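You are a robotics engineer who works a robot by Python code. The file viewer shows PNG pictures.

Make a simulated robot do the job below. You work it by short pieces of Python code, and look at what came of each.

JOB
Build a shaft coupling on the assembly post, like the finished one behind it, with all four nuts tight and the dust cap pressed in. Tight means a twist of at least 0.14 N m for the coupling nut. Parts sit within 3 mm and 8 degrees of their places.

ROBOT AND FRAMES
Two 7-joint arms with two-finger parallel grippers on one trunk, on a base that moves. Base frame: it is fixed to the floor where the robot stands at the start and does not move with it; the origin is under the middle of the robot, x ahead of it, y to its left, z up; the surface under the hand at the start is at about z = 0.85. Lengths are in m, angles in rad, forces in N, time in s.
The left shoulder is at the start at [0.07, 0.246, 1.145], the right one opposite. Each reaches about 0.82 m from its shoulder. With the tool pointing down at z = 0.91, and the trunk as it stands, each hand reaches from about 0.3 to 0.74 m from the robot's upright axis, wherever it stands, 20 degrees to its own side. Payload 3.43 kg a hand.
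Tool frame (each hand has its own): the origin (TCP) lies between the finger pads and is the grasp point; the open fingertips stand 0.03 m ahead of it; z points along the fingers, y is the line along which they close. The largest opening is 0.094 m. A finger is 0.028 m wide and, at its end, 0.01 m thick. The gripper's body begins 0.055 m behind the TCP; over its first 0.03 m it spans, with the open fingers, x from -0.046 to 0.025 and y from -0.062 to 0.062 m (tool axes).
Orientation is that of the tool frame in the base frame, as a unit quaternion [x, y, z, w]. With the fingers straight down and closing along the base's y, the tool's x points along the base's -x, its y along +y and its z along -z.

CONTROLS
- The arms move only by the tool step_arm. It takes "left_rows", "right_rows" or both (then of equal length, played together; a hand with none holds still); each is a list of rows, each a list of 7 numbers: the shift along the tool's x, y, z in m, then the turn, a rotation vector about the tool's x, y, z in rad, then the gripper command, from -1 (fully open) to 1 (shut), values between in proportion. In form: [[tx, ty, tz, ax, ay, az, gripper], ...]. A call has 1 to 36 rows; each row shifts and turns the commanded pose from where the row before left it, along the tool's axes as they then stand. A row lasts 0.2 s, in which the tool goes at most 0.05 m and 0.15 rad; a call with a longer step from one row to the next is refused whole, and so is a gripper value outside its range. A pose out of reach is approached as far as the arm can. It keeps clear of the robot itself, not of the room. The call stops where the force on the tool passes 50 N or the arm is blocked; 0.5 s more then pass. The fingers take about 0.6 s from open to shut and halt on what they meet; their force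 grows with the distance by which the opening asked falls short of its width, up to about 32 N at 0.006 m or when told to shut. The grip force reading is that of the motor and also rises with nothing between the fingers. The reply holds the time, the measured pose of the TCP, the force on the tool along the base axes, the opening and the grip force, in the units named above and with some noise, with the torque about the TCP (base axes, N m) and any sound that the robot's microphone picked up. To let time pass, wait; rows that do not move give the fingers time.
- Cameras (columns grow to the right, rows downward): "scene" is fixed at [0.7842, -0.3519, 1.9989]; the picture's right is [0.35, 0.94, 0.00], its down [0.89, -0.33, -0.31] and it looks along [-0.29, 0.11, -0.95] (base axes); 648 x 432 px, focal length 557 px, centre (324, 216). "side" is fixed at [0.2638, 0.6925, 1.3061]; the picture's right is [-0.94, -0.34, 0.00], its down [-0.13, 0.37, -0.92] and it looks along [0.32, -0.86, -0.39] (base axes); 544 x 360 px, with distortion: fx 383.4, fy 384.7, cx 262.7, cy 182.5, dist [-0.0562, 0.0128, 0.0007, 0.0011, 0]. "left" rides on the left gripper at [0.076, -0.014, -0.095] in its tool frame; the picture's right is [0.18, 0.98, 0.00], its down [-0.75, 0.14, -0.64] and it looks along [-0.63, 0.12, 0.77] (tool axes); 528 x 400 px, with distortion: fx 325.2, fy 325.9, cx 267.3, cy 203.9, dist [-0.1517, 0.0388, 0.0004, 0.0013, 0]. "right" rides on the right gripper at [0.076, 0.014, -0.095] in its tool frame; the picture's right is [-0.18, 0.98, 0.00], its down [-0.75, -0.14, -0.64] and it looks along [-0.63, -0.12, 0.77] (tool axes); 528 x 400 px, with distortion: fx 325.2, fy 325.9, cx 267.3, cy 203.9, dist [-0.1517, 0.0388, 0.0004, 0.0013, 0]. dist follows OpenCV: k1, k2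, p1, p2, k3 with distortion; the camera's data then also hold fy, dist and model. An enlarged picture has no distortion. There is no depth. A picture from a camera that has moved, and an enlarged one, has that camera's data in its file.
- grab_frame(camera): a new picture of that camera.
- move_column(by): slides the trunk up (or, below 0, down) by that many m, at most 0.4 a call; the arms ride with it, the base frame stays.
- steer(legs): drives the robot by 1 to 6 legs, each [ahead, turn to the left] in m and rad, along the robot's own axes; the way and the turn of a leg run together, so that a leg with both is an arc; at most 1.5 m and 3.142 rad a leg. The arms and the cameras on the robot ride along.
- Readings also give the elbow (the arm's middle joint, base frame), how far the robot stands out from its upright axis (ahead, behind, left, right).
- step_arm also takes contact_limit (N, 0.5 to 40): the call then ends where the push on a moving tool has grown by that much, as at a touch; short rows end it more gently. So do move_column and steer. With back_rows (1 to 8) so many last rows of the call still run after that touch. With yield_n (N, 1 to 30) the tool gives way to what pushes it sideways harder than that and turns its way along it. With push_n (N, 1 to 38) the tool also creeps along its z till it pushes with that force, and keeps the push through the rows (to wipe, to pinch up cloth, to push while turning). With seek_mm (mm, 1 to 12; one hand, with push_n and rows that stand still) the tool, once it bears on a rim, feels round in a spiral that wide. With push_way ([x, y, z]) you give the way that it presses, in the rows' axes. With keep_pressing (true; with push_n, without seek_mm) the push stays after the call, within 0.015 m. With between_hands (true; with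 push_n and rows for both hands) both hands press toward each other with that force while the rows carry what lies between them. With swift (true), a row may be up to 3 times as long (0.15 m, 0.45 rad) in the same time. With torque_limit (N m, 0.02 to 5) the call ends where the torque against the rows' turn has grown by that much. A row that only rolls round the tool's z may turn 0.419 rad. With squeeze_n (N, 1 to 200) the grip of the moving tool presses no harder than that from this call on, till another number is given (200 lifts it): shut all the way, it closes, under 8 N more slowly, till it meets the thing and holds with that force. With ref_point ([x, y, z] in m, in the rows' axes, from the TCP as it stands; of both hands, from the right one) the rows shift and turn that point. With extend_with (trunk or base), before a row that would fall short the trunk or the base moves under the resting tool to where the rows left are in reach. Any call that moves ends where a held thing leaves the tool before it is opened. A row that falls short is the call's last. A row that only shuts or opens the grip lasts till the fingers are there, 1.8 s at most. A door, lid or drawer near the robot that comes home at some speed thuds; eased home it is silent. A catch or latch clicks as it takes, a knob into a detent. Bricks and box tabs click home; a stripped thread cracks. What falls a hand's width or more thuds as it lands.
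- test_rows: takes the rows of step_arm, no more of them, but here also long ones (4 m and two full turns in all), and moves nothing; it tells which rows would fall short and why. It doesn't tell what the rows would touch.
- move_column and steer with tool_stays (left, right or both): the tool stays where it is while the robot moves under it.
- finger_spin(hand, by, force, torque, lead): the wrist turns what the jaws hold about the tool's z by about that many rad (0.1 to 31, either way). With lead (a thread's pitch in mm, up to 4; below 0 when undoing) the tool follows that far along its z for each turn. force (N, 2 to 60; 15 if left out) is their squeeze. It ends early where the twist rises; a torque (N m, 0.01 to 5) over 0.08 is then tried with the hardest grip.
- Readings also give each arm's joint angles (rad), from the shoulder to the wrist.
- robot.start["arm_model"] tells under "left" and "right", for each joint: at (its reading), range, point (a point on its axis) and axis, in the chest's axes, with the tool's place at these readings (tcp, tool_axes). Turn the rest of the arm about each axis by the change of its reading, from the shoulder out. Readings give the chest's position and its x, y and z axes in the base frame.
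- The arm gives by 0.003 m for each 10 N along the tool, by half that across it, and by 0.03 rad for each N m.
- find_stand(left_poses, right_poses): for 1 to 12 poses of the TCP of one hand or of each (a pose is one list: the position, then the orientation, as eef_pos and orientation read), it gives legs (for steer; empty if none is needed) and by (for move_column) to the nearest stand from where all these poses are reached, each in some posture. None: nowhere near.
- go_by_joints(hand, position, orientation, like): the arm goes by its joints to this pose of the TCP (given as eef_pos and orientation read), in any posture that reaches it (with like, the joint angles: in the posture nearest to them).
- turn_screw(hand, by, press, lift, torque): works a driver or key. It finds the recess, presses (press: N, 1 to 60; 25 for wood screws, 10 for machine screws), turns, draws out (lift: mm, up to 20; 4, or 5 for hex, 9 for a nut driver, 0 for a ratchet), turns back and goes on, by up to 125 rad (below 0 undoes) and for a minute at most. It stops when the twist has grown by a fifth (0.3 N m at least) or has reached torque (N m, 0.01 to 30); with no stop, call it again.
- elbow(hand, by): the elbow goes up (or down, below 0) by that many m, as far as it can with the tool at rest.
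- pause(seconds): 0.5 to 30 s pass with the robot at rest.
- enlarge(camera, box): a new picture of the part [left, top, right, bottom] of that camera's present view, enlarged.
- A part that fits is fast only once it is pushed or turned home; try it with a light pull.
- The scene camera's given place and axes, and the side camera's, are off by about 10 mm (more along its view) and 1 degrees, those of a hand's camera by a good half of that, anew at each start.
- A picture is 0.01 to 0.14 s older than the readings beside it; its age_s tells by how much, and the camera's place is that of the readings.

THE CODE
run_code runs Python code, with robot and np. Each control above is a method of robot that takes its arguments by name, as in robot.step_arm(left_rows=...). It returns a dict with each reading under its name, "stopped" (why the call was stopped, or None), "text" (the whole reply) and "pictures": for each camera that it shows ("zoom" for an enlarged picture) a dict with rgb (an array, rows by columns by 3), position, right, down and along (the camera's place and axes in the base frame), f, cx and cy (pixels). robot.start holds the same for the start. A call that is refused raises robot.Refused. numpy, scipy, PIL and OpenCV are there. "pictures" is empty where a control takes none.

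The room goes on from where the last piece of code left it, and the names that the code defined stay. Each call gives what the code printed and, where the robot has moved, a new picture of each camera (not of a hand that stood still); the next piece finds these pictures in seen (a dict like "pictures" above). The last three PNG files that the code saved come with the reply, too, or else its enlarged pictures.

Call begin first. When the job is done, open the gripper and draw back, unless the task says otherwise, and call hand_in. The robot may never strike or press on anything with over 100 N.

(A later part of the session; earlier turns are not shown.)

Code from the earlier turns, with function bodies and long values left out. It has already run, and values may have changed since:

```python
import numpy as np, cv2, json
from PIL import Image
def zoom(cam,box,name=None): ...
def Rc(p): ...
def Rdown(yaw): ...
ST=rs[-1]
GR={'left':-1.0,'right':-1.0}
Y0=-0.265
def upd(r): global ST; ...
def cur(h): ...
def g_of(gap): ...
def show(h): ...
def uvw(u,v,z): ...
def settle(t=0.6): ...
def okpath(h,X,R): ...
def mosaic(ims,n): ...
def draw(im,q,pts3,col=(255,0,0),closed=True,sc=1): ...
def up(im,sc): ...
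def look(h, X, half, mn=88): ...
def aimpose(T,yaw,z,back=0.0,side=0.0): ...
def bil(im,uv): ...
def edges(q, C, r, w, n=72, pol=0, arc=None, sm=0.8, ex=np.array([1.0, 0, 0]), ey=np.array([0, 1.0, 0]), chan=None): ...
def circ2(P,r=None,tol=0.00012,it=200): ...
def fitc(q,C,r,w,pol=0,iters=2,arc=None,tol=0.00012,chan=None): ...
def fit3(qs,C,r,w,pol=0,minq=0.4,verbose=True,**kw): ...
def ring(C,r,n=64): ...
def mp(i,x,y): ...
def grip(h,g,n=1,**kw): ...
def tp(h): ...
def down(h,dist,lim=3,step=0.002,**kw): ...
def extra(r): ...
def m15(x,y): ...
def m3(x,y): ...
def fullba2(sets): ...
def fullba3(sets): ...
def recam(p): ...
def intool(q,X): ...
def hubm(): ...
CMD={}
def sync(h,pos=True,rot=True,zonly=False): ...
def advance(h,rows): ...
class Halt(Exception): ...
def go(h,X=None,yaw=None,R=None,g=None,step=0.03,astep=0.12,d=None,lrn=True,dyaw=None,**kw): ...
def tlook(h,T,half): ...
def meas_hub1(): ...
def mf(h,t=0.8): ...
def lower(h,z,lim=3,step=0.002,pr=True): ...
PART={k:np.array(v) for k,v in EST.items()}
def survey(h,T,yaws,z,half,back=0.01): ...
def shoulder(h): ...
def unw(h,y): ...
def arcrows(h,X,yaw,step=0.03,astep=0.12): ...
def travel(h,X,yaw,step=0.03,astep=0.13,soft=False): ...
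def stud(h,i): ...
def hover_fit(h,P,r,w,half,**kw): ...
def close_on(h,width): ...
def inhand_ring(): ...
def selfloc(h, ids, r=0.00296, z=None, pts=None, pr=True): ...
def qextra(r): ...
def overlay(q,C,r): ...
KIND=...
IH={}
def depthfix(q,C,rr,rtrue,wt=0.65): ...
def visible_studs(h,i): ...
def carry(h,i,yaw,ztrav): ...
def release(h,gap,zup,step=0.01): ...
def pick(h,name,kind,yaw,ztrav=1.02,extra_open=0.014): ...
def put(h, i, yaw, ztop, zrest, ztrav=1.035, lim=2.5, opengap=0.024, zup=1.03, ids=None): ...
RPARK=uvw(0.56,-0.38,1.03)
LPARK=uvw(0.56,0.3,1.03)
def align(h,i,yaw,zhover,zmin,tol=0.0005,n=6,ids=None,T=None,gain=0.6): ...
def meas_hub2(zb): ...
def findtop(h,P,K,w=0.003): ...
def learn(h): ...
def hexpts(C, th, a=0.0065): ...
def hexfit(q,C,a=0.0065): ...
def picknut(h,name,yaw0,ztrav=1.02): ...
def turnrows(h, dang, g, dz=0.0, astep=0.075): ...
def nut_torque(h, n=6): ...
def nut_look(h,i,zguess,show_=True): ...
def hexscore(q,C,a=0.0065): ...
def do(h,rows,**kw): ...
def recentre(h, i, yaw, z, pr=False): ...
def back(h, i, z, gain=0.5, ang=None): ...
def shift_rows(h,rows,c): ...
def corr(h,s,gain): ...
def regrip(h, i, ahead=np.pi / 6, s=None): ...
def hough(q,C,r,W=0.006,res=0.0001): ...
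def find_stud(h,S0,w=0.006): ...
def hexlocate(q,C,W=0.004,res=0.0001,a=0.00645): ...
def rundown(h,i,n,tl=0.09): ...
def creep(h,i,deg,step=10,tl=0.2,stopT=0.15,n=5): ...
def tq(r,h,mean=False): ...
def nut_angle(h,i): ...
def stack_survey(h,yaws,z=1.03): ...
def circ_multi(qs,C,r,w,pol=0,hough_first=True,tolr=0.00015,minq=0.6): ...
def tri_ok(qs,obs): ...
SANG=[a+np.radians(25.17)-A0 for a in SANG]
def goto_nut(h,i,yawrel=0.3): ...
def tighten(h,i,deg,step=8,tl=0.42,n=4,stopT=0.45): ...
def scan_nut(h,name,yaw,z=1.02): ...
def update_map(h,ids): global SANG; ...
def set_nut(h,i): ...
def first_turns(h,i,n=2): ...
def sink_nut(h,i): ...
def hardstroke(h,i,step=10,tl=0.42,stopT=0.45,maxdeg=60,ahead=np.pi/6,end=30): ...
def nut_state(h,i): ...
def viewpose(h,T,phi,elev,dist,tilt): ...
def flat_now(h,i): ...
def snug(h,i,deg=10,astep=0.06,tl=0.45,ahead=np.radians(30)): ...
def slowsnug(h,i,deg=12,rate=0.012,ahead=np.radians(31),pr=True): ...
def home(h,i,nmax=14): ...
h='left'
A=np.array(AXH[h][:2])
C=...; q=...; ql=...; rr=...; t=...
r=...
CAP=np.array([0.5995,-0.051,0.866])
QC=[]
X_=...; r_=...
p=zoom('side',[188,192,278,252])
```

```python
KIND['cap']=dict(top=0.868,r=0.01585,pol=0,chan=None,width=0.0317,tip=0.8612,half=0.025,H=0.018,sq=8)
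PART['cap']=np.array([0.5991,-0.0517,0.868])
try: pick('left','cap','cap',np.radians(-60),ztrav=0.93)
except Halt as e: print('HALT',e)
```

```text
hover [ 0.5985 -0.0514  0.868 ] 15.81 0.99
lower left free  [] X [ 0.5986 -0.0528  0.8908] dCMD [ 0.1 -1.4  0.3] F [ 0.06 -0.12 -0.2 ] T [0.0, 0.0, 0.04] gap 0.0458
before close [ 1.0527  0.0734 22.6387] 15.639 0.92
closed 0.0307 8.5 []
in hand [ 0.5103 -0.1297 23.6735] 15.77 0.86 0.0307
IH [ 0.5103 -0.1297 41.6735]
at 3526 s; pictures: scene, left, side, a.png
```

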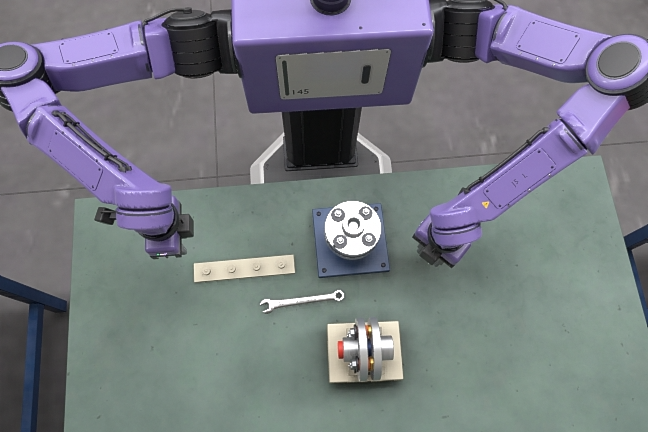

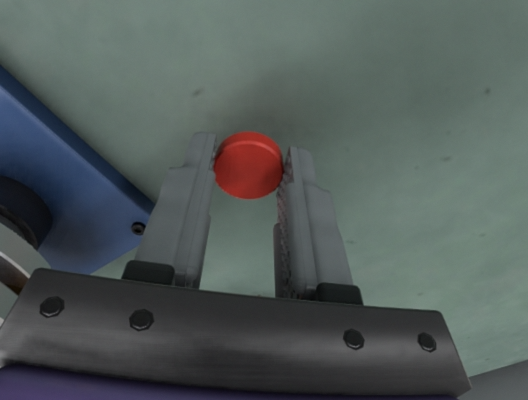

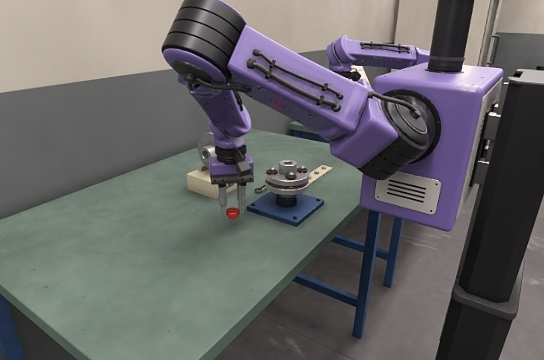

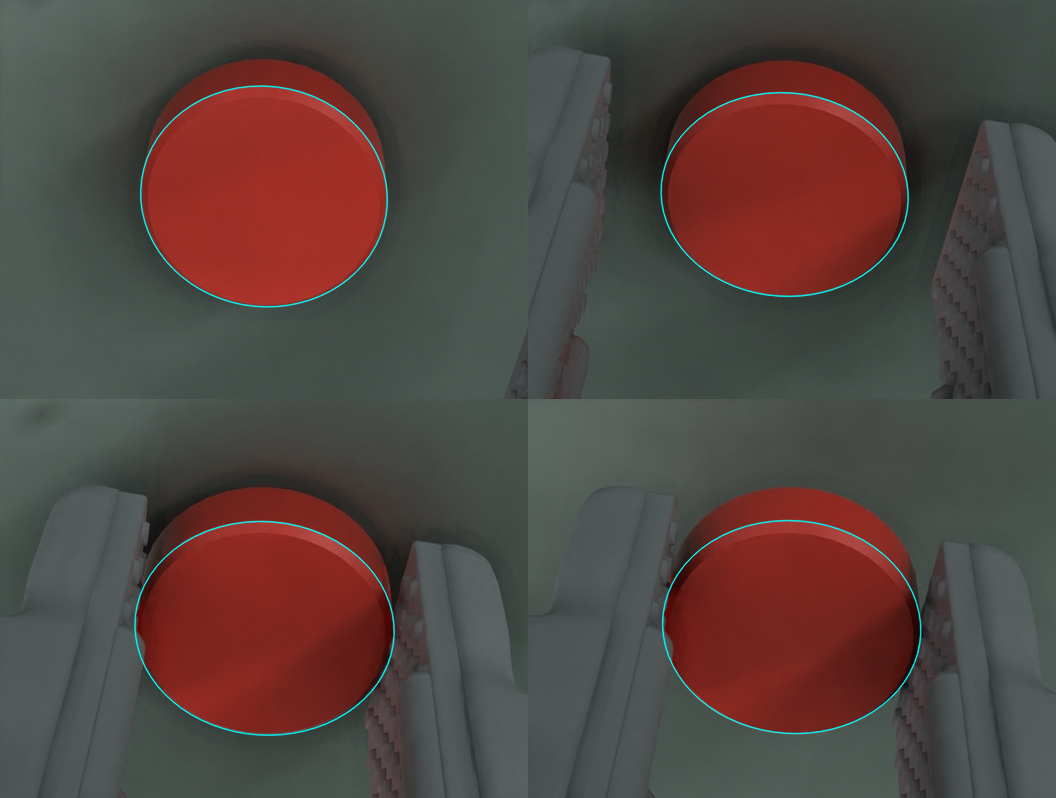

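```python
h='left';yw=Y0
go(h,[None,None,1.04],step=0.02)
BORE=np.array([0.5058,-0.1912,0.975])
tg=BORE-Rdown(yw).apply(IH[h])
travel(h,[tg[0],tg[1],1.04],yw,step=0.025);settle(0.8)
X,R=viewpose('right',[BORE[0],BORE[1],0.98],Y0-np.pi/2,np.radians(4),0.25,np.radians(50));print(X)
GR['right']=-1
print(okpath('right',X,R))
go('right',X+[-0.01,-0.04,0.03],R=R,lrn=False);go('right',X,R=R,lrn=False);settle(1.0)
e=align(h,0,yw,0.975+IH[h][2]+0.005,0.975+IH[h][2]+0.002,ids=[0,3],T=BORE)
q=look('right',[BORE[0],BORE[1],0.98],0.025);Image.fromarray(cv2.resize(q['rgb'][::-1,::-1],None,fx=2,fy=2,interpolation=cv2.INTER_CUBIC)).save('a.png')
ql_=tlook(h,[0,0,0.035],0.035);Image.fromarray(ql_['rgb']).save('b.png')
```

```text
[ 0.4858 -0.3182  0.9946]
True
  selfloc n 2 true-CMD [ 0.12 -0.18  0.97] true-read [0.43 0.09 0.27] tilt [-0.0036 -0.0032]
  err mm [-0.06 -0.39  6.12]
at 3539 s; pictures: scene, right, left, side, a.png, b.png
```

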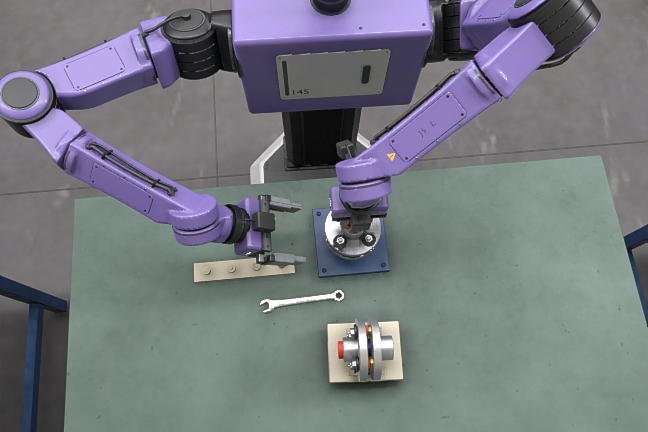

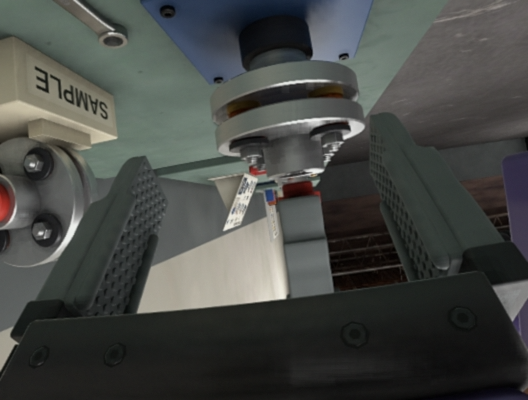

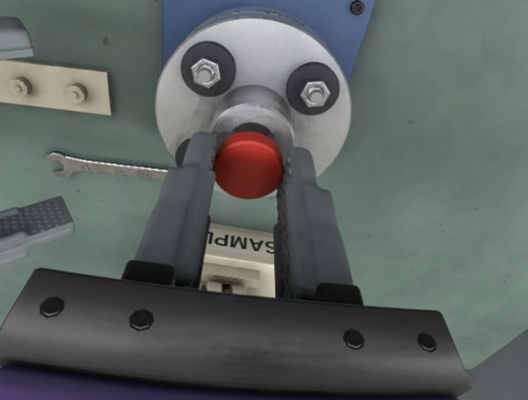

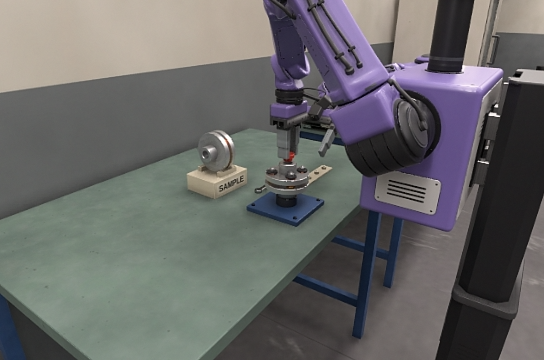

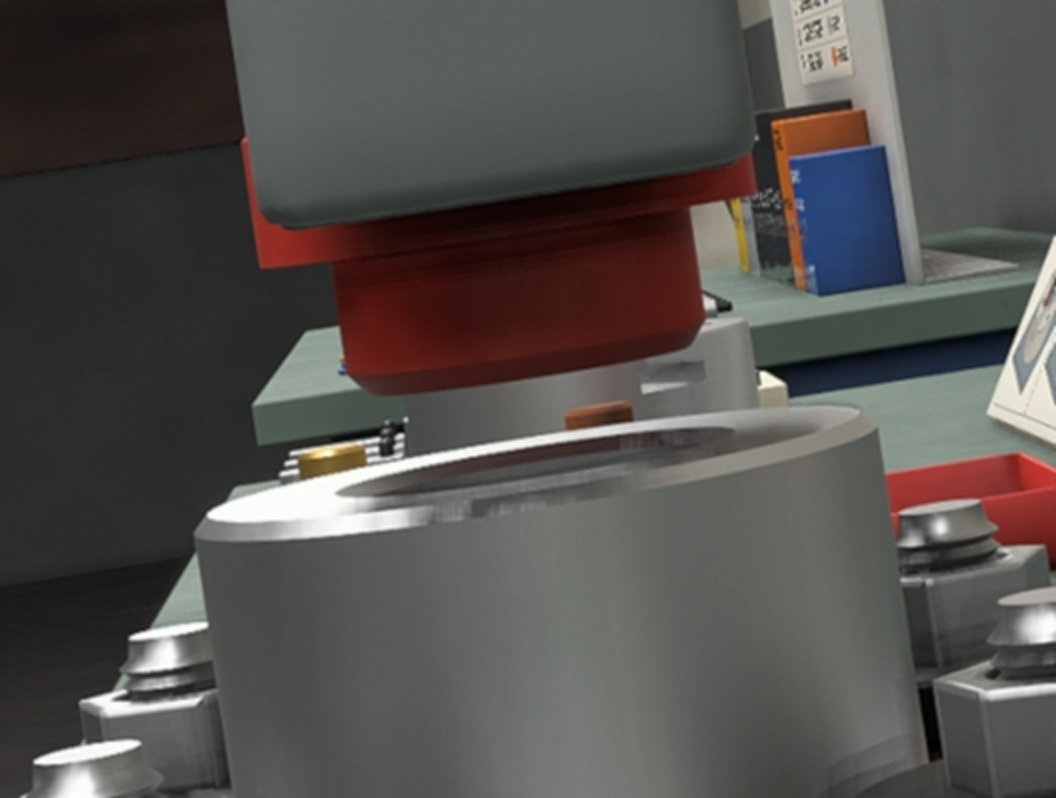

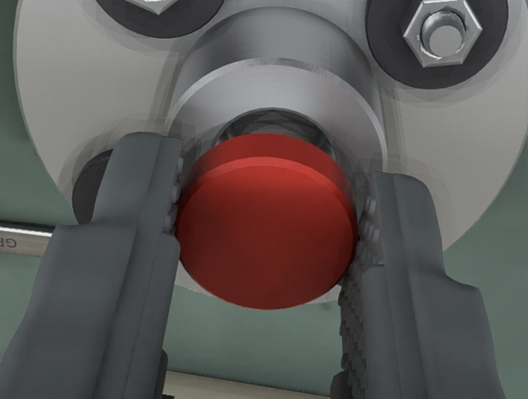

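```python
zc=0.975+IH[h][2]
st,X,F=lower(h,zc-0.0105,lim=3,step=0.0008)
print('plug depth mm',round((zc-X[2])*1000,2))
def sideview():
    q=look('right',[BORE[0],BORE[1],0.98],0.025);im=cv2.resize(q['rgb'][::-1,::-1],None,fx=2,fy=2,interpolation=cv2.INTER_CUBIC);Image.fromarray(im).save('a.png');return q
q=sideview()
```

```text
lower left STOP  [] X [ 0.5069 -0.1915  1.0076] dCMD [ 0.6 -0.2  0. ] F [-0.32 -0.17  0.61] T [0.0, -0.02, -0.01] gap 0.0307
plug depth mm 9.03
at 3544 s; pictures: scene, left, side, a.png
```

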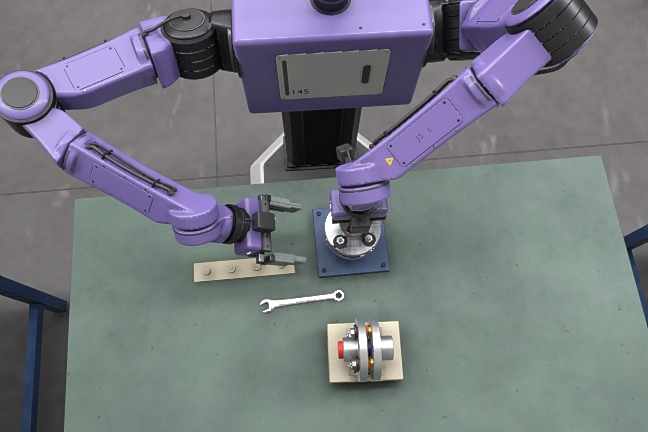

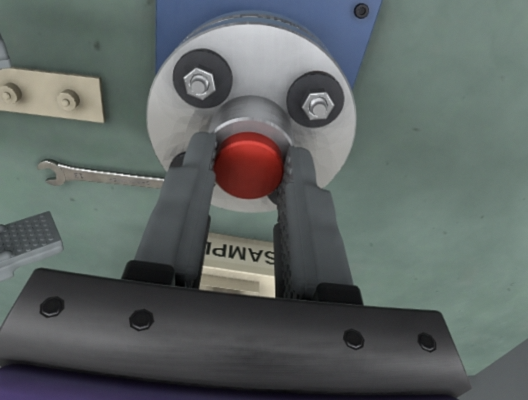

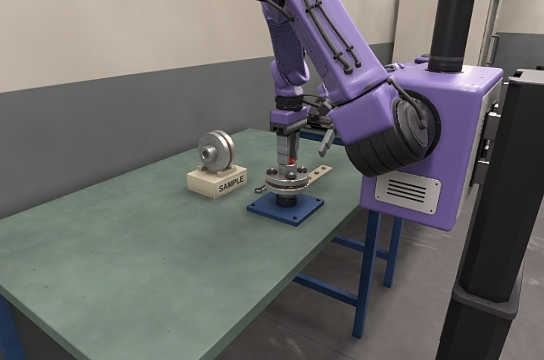

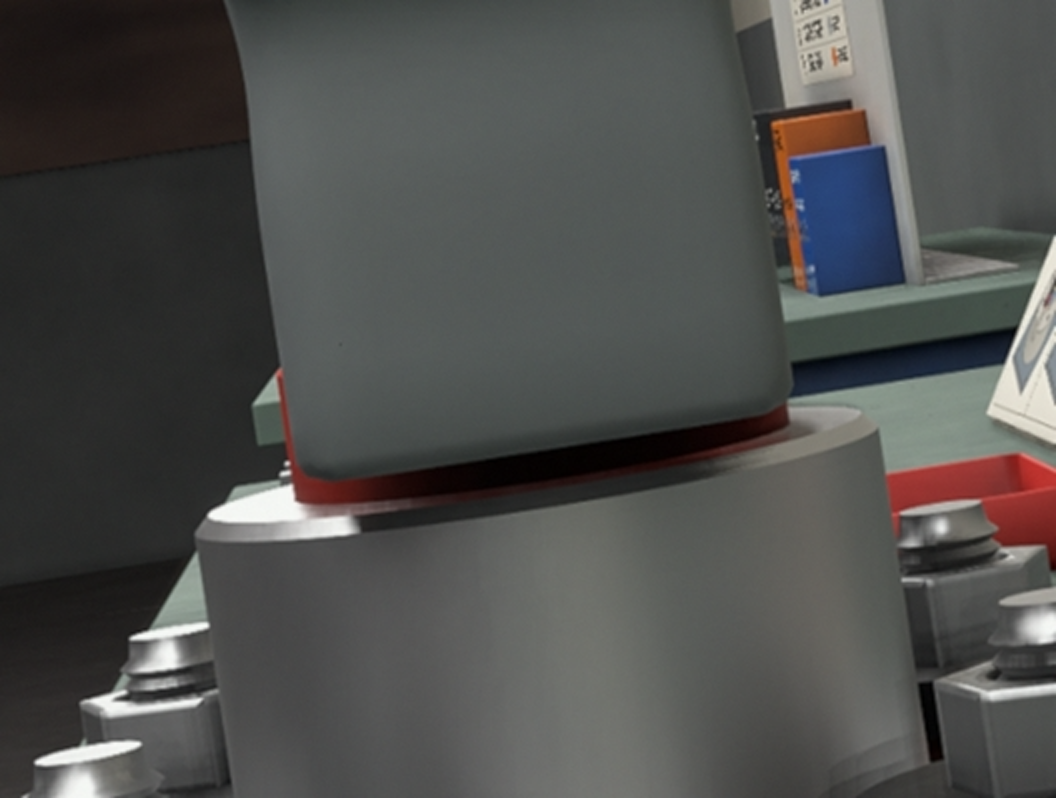

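```python
release(h,0.042,1.03)
grip(h,1.0,squeeze_n=10);settle(0.6)
q=look(h,[BORE[0],BORE[1],0.983],0.025)
tgt=BORE[:2]
go(h,[tgt[0],tgt[1],1.02]);settle(0.5)
st,X,F=lower(h,1.008,lim=2,step=0.001)
print('tips at z',X[2]-0.0296)
for f in [10,20,30]:
    r=do(h,[[0]*6+[1.0]]*8,push_n=f);print(f,r['text'][-420:]);print(qextra(r),r[h+'_eef_pos'],r.get(h+'_mean force'))
    sync(h)
q=sideview()
```

```text
released 0.042 [ 0.16  0.46 -0.18] ['heard: snap']
lower left STOP  [] X [ 0.506  -0.1906  1.0145] dCMD [0.2 0.7 0. ] F [0.07 0.07 0.43] T [0.01, 0.0, 0.0] gap 0.0
tips at z 0.984894497604463
10 es: [1.874, 1.237, 1.162, 2.264, -0.682, -0.873, -0.691]
right_elbow: [0.1796, -0.6536, 1.1706]
left joints allow a turn about the tool's z of: [5.76, -2.269]
trunk travel left (down, up): [-0.725, 0.115]
robot x, y, heading: [0.1405, -0.1147, -0.282]
stands out: [0.45, 0.272, 0.345, 0.582]
chest position: [0.1397, -0.1137, 1.1445]
chest axes: [[0.9612, -0.2759, 0.0007], [0.2759, 0.9612, 0.0002], [-0.0008, 0.0, 1.0]]
[] [0.5048, -0.1905, 1.0147] [-0.3, 0.58, 9.07]
20 1.873, 1.237, 1.162, 2.264, -0.682, -0.873, -0.691]
right_elbow: [0.1796, -0.6536, 1.1706]
left joints allow a turn about the tool's z of: [5.76, -2.269]
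trunk travel left (down, up): [-0.725, 0.115]
robot x, y, heading: [0.1405, -0.1147, -0.282]
stands out: [0.449, 0.272, 0.345, 0.582]
chest position: [0.1382, -0.1137, 1.1452]
chest axes: [[0.9612, -0.2758, 0.0018], [0.2758, 0.9612, -0.0003], [-0.0016, 0.0008, 1.0]]
[] [0.5048, -0.1906, 1.0147] [-0.94, 2.73, 18.14]
30 1.873, 1.237, 1.162, 2.264, -0.682, -0.873, -0.691]
right_elbow: [0.1847, -0.6561, 1.1705]
left joints allow a turn about the tool's z of: [5.76, -2.269]
trunk travel left (down, up): [-0.725, 0.115]
robot x, y, heading: [0.1405, -0.1147, -0.282]
stands out: [0.449, 0.272, 0.345, 0.582]
chest position: [0.1383, -0.1107, 1.1448]
chest axes: [[0.9612, -0.2758, 0.0025], [0.2758, 0.9612, -0.0001], [-0.0024, 0.0008, 1.0]]
[] [0.5048, -0.1905, 1.0146] [-0.38, 2.23, 27.71]
at 3559 s; pictures: scene, left, side, a.png
```

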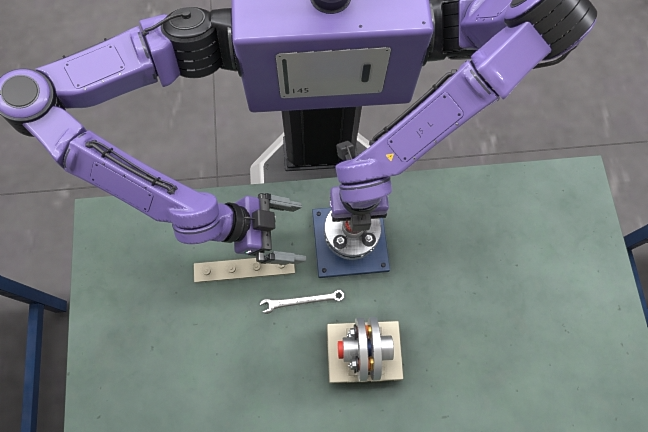

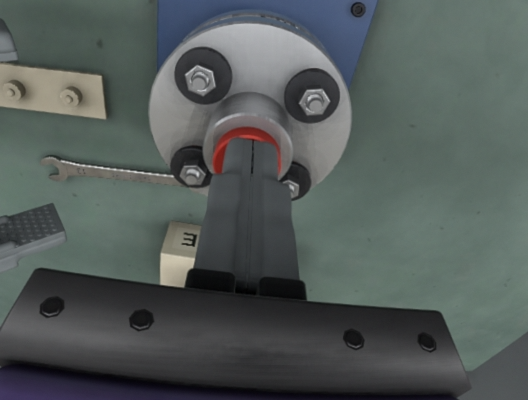

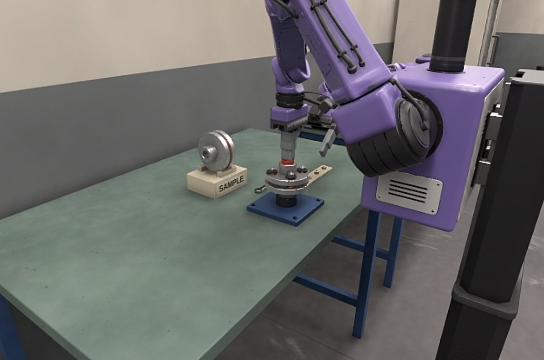

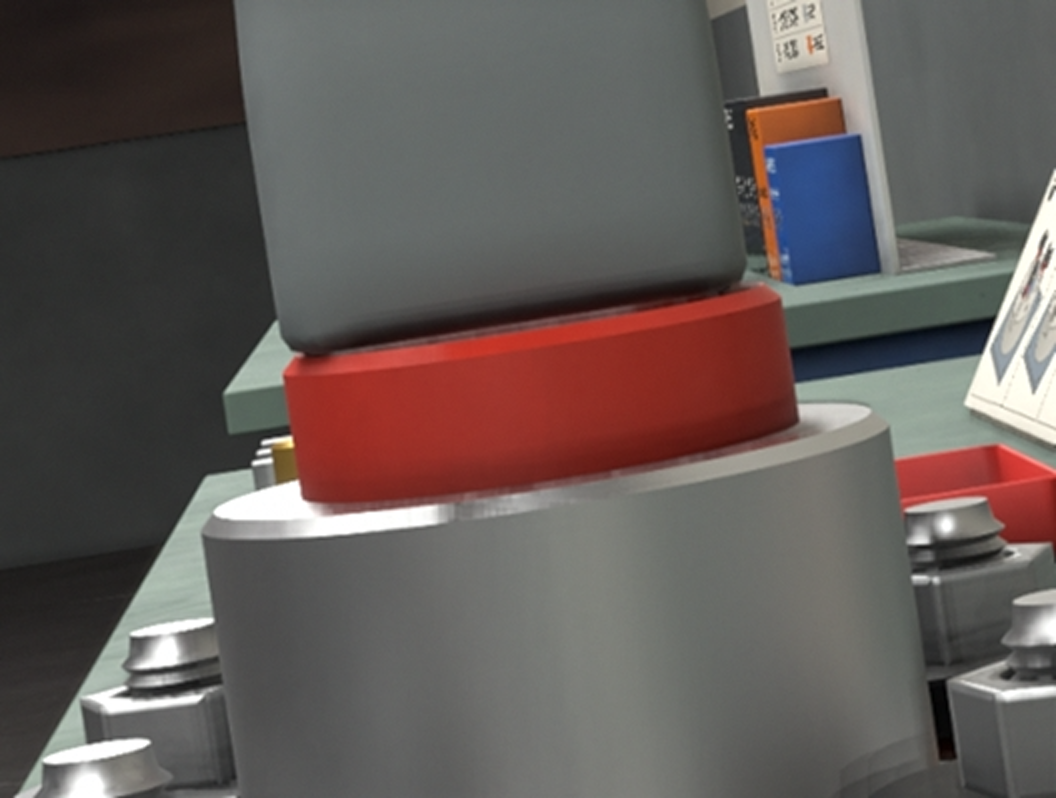

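```python
go(h,d=[0,0,0.012],step=0.004,lrn=False);settle(0.5);sync(h);print(mf(h))
grip(h,g_of(0.044));go(h,[BORE[0],BORE[1],1.022],yw);settle(0.5)
st,X,F=lower(h,1.0075,lim=2,step=0.002);settle(0.5)
qt=tlook(h,[0,0,0.024],0.025);c,rr,ql,_=fitc(qt,[0,0,X[2]-0.984],0.01585,0.002);print(c*1000,rr,ql)
if abs(c[1])>0.0007:
    go(h,d=CMD[h][1].apply([0,c[1],0])*0.8,lrn=False);settle(0.5)
grip(h,g_of(0.036),squeeze_n=5);r=grip(h,1.0,squeeze_n=5);r=grip(h,1.0,n=2,squeeze_n=6);print(ST[h+'_finger_gap'],mf(h),qextra(r))
z0=cur(h)[0][2]
r=robot.step_arm(left_rows=[[0,0,-0.0003,0,0,0,1.0]]*14,contact_limit=1.5);upd(r)
print(r['stopped'],qextra(r),'dz',(r['left_eef_pos'][2]-z0)*1000,r['left_force']);print(mf(h));sync(h)
q=sideview()
```

```text
[-0.41 -1.47  2.71]
lower left free  [] X [ 0.5061 -0.1909  1.0073] dCMD [-0.   0.7 -0.2] F [ 0.16 -0.01 -0.22] T [0.02, 0.07, 0.0] gap 0.0445
[-0.4405 -0.9383 23.2545] 0.01587429655501708 0.9444444444444444
0.0309 [0.19 0.35 0.4 ] []
stopped in row 13 (left hand): the force on the tool changed by as much as was asked; the commanded pose now lies on the row's line, as far along as the tool got ["stopped in row 13 (left hand): the force on the tool changed by as much as was asked; the commanded pose now lies on the row's line, as far along as the tool got"] dz 0.0 [0.1, -0.4, -0.6]
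[ 0.11  0.15 -0.13]
at 3575 s; pictures: scene, left, side, a.png
```

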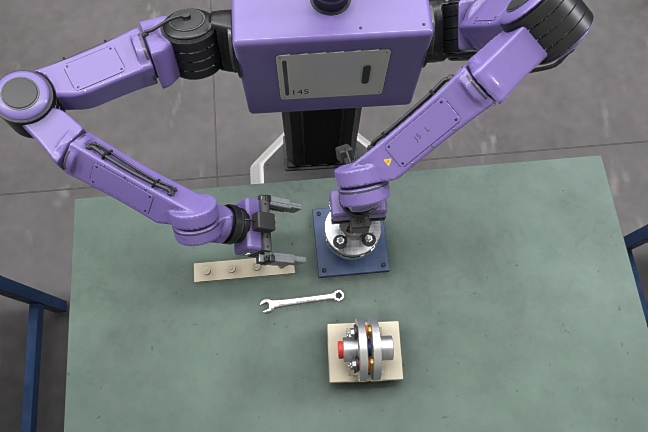

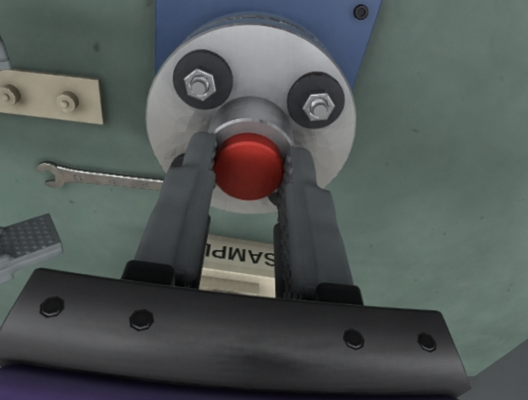

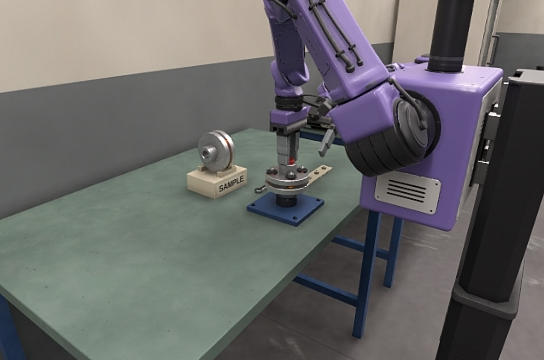

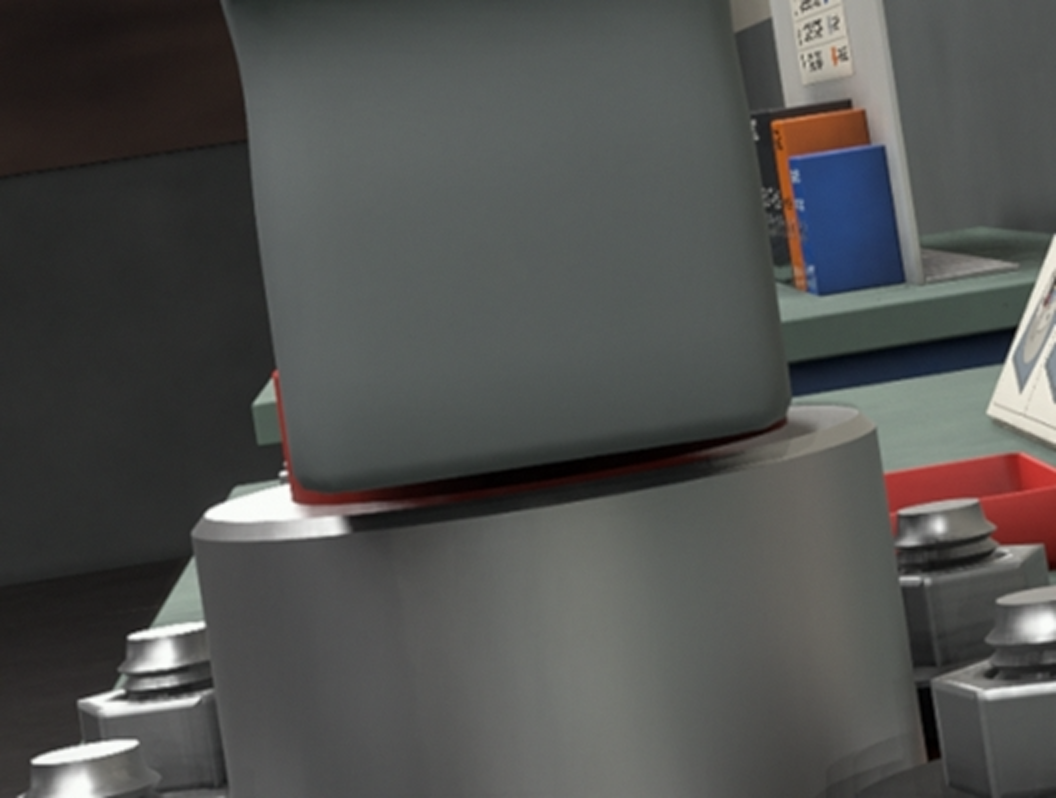

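```python
release(h,0.044,1.03)
grip(h,1.0,squeeze_n=10);go(h,[BORE[0],BORE[1],1.02]);settle(0.5)
st,X,F=lower(h,1.008,lim=2,step=0.001);print('tips at z',X[2]-0.0296)
r=do(h,[[0]*6+[1.0]]*8,push_n=20);print(qextra(r),r[h+'_eef_pos'],r.get(h+'_mean force'));sync(h)
r=do(h,[[0,0,-0.006,0,0,0,1.0]]*6);print(qextra(r));settle(0.5);sync(h);print(mf(h),cur(h)[0])
GR[h]=-1;go(h,[None,None,1.05],yaw=Y0,lrn=False);settle(0.7)
update_map(h,[0,1,2,3])
q=look(h,[*BORE[:2],0.96],0.065);top=q['rgb']
travel(h,uvw(0.55,0.17,1.05),np.radians(-105))
X,R=viewpose('left',[BORE[0],BORE[1],0.955],Y0+np.pi/2,np.radians(4),0.26,np.radians(50))
go(h,X,R=R,lrn=False);settle(1.0)
a=look('left',[*BORE[:2],0.94],0.06)['rgb'][::-1,::-1];b=look('right',[*BORE[:2],0.94],0.06)['rgb'][::-1,::-1]
Image.fromarray(cv2.resize(mosaic([a,b],2),None,fx=1.5,fy=1.5,interpolation=cv2.INTER_CUBIC)).save('a.png')
p=zoom('scene',[315,305,415,395]);s_=cv2.resize(p['rgb'],(444,400))
Image.fromarray(np.concatenate([cv2.resize(top,(528,400)),s_],1)).save('b.png')
```

```text
released 0.0436 [-0.2  -0.29  0.05] []
lower left STOP  [] X [ 0.507  -0.1907  1.0151] dCMD [1.2 0.6 0. ] F [-0.38 -0.02  0.58] T [0.02, 0.03, 0.02] gap 0.0
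tips at z 0.985535669133533
[] [0.5067, -0.1905, 1.0156] [0.2, 0.1, 17.5]
[]
[0.06 0.09 0.04] [ 0.5068 -0.1898  1.0446]
map turned by -0.06 now 29.1 [0, 1, 2, 3]
at 3598 s; pictures: scene, left, side, a.png, b.png
```

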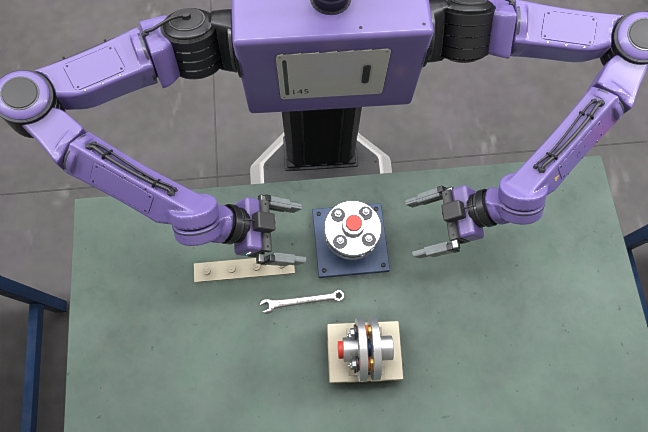

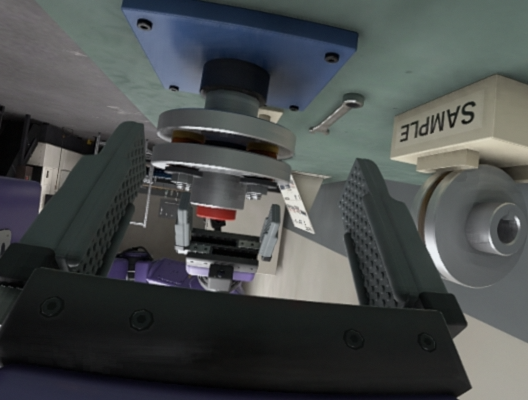

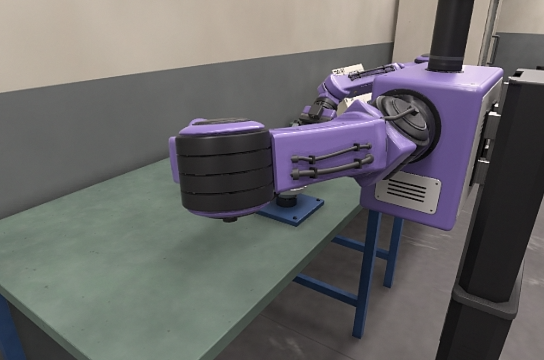

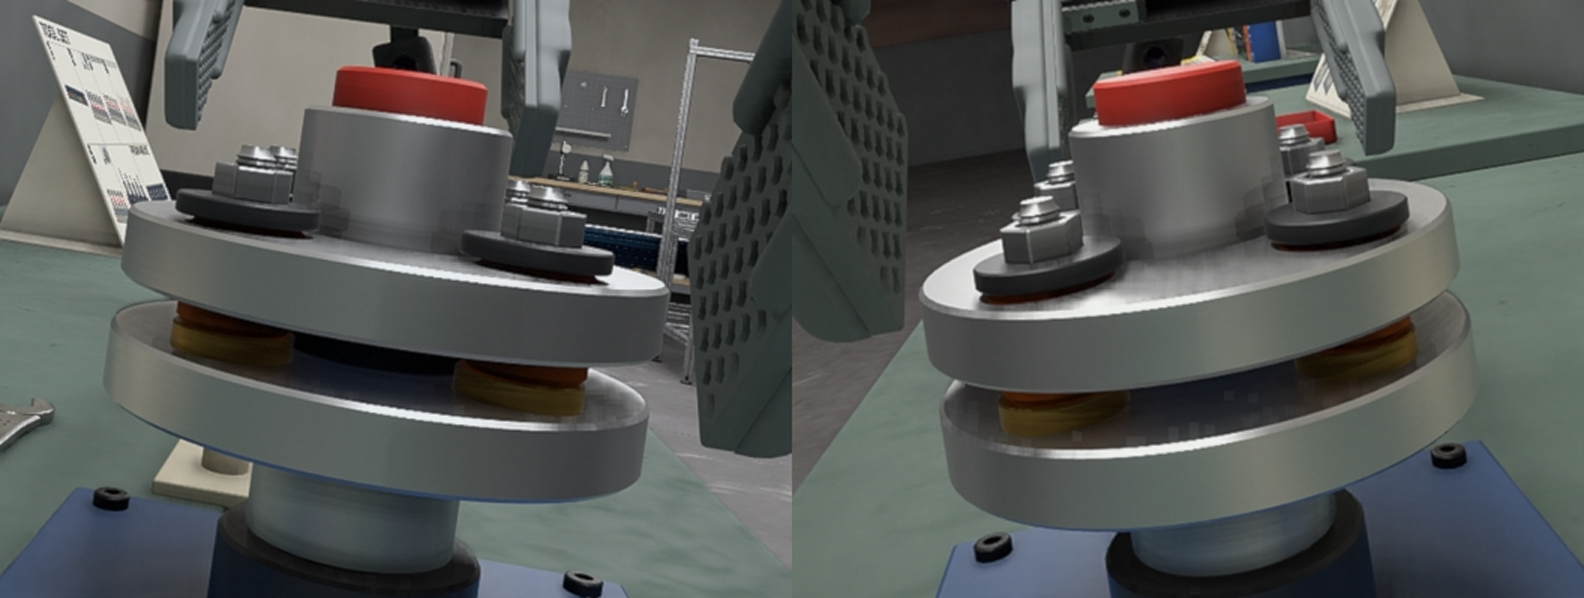

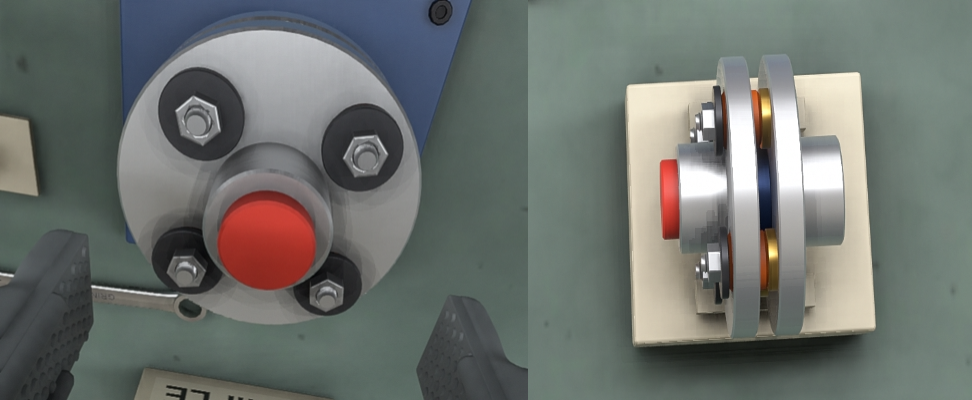

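```python
Xr,Rr=CMD['right'];go('right',Xr+[-0.015,-0.05,0.05],R=Rr,lrn=False);go('right',[None,None,1.06],yaw=Y0+np.pi/2,lrn=False);settle(0.5);learn('right')
travel('right',[RPARK[0],RPARK[1],1.08],Y0+1.57)
Xl,Rl=CMD['left'];go('left',Xl+[0.01,0.03,0.06],R=Rl,lrn=False);go('left',[None,None,1.06],yaw=np.radians(-105),lrn=False);settle(0.5);learn('left')
travel('left',aimpose(BORE,Y0,1.04,0.02),Y0);settle(0.8)
was={0:25.9,1:53.5,2:19.8,3:56.1};ims=[]
for j in range(4):
    S=stud(h,j)-[0,0,0.0042];q=look('left',S,0.012);C,th,hs=hexlocate(q,S,0.003)
    im=q['rgb'].copy();draw(im,q,hexpts(C,th));ims.append(cv2.resize(im,None,fx=0.6,fy=0.6))
    print(j,'nut',round(np.degrees(th),1),'expected',round((was[j]+np.degrees(SANG[2])-24.6)%60,1),round(float(hs),2))
Image.fromarray(mosaic(ims,4)).save('b.png')
travel('left',[LPARK[0],LPARK[1],1.08],Y0-0.5);grip('left',-1);grip('right',-1);settle(2.0)
now=robot.grab_frame(camera='scene')['pictures']['scene']['rgb']
Image.fromarray(np.concatenate([robot.start['pictures']['scene']['rgb'],now],1)).save('a.png')
show('left');show('right')
```

```text
0 nut 30.0 expected 30.4 0.98
1 nut 58.0 expected 58.0 0.97
2 nut 24.0 expected 24.3 0.97
3 nut 2.0 expected 0.6 0.97
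left X [0.6194 0.1401 1.0798] yaw -0.764 zax [ 0.0019 -0.0007 -1.    ] F [-0.9, -0.1, -0.3] T [0.0, 0.01, -0.02] gap 0.0935 gf 0.0 q [2.786, 1.477, 0.693, 2.089, -0.494, -2.283, 0.941] chestz 1.1476
right X [ 0.4419 -0.5131  1.0815] yaw 1.304 zax [ 0.0016  0.0012 -1.    ] F [0.7, -0.1, -0.3] T [-0.03, 0.02, 0.01] gap 0.0941 gf 0.0 q [2.442, 1.299, 1.025, 2.131, -0.504, -2.117, -0.061] chestz 1.1476
at 3617 s; pictures: scene, right, left, side, b.png, a.png
```

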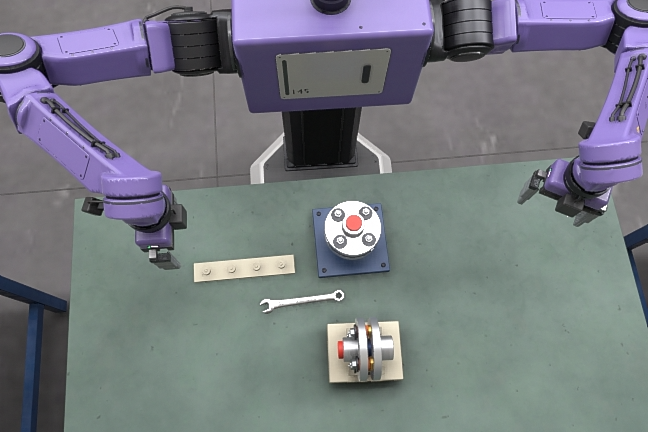

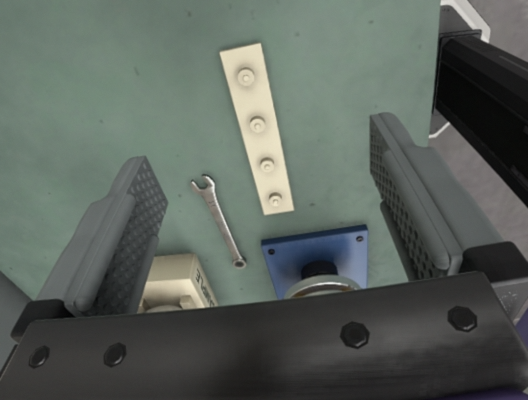

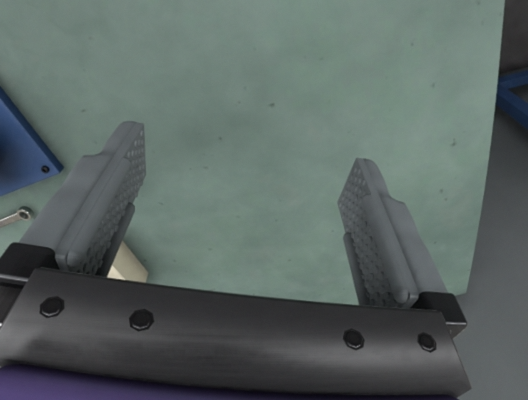

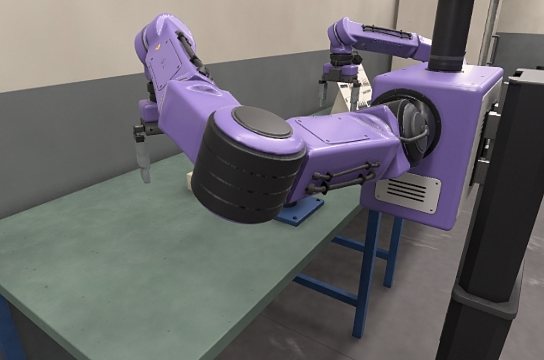

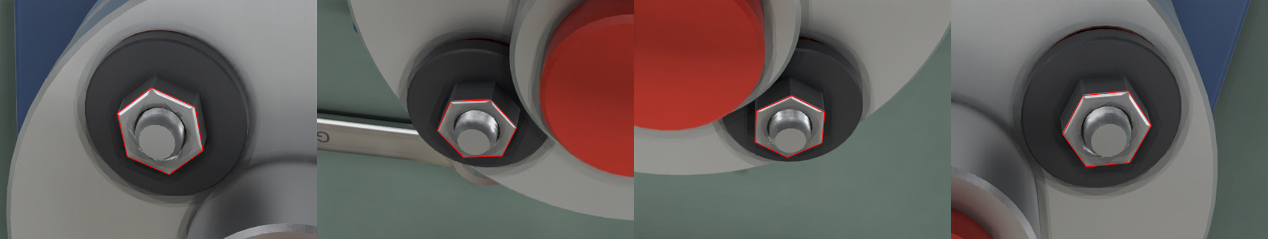

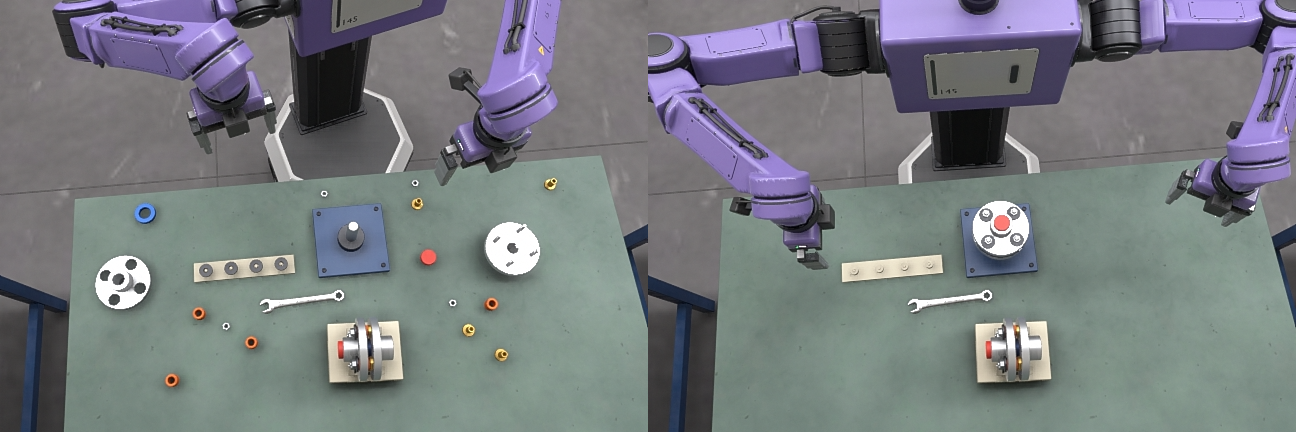

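Request:
hand_in()

```text
Handed in.
```

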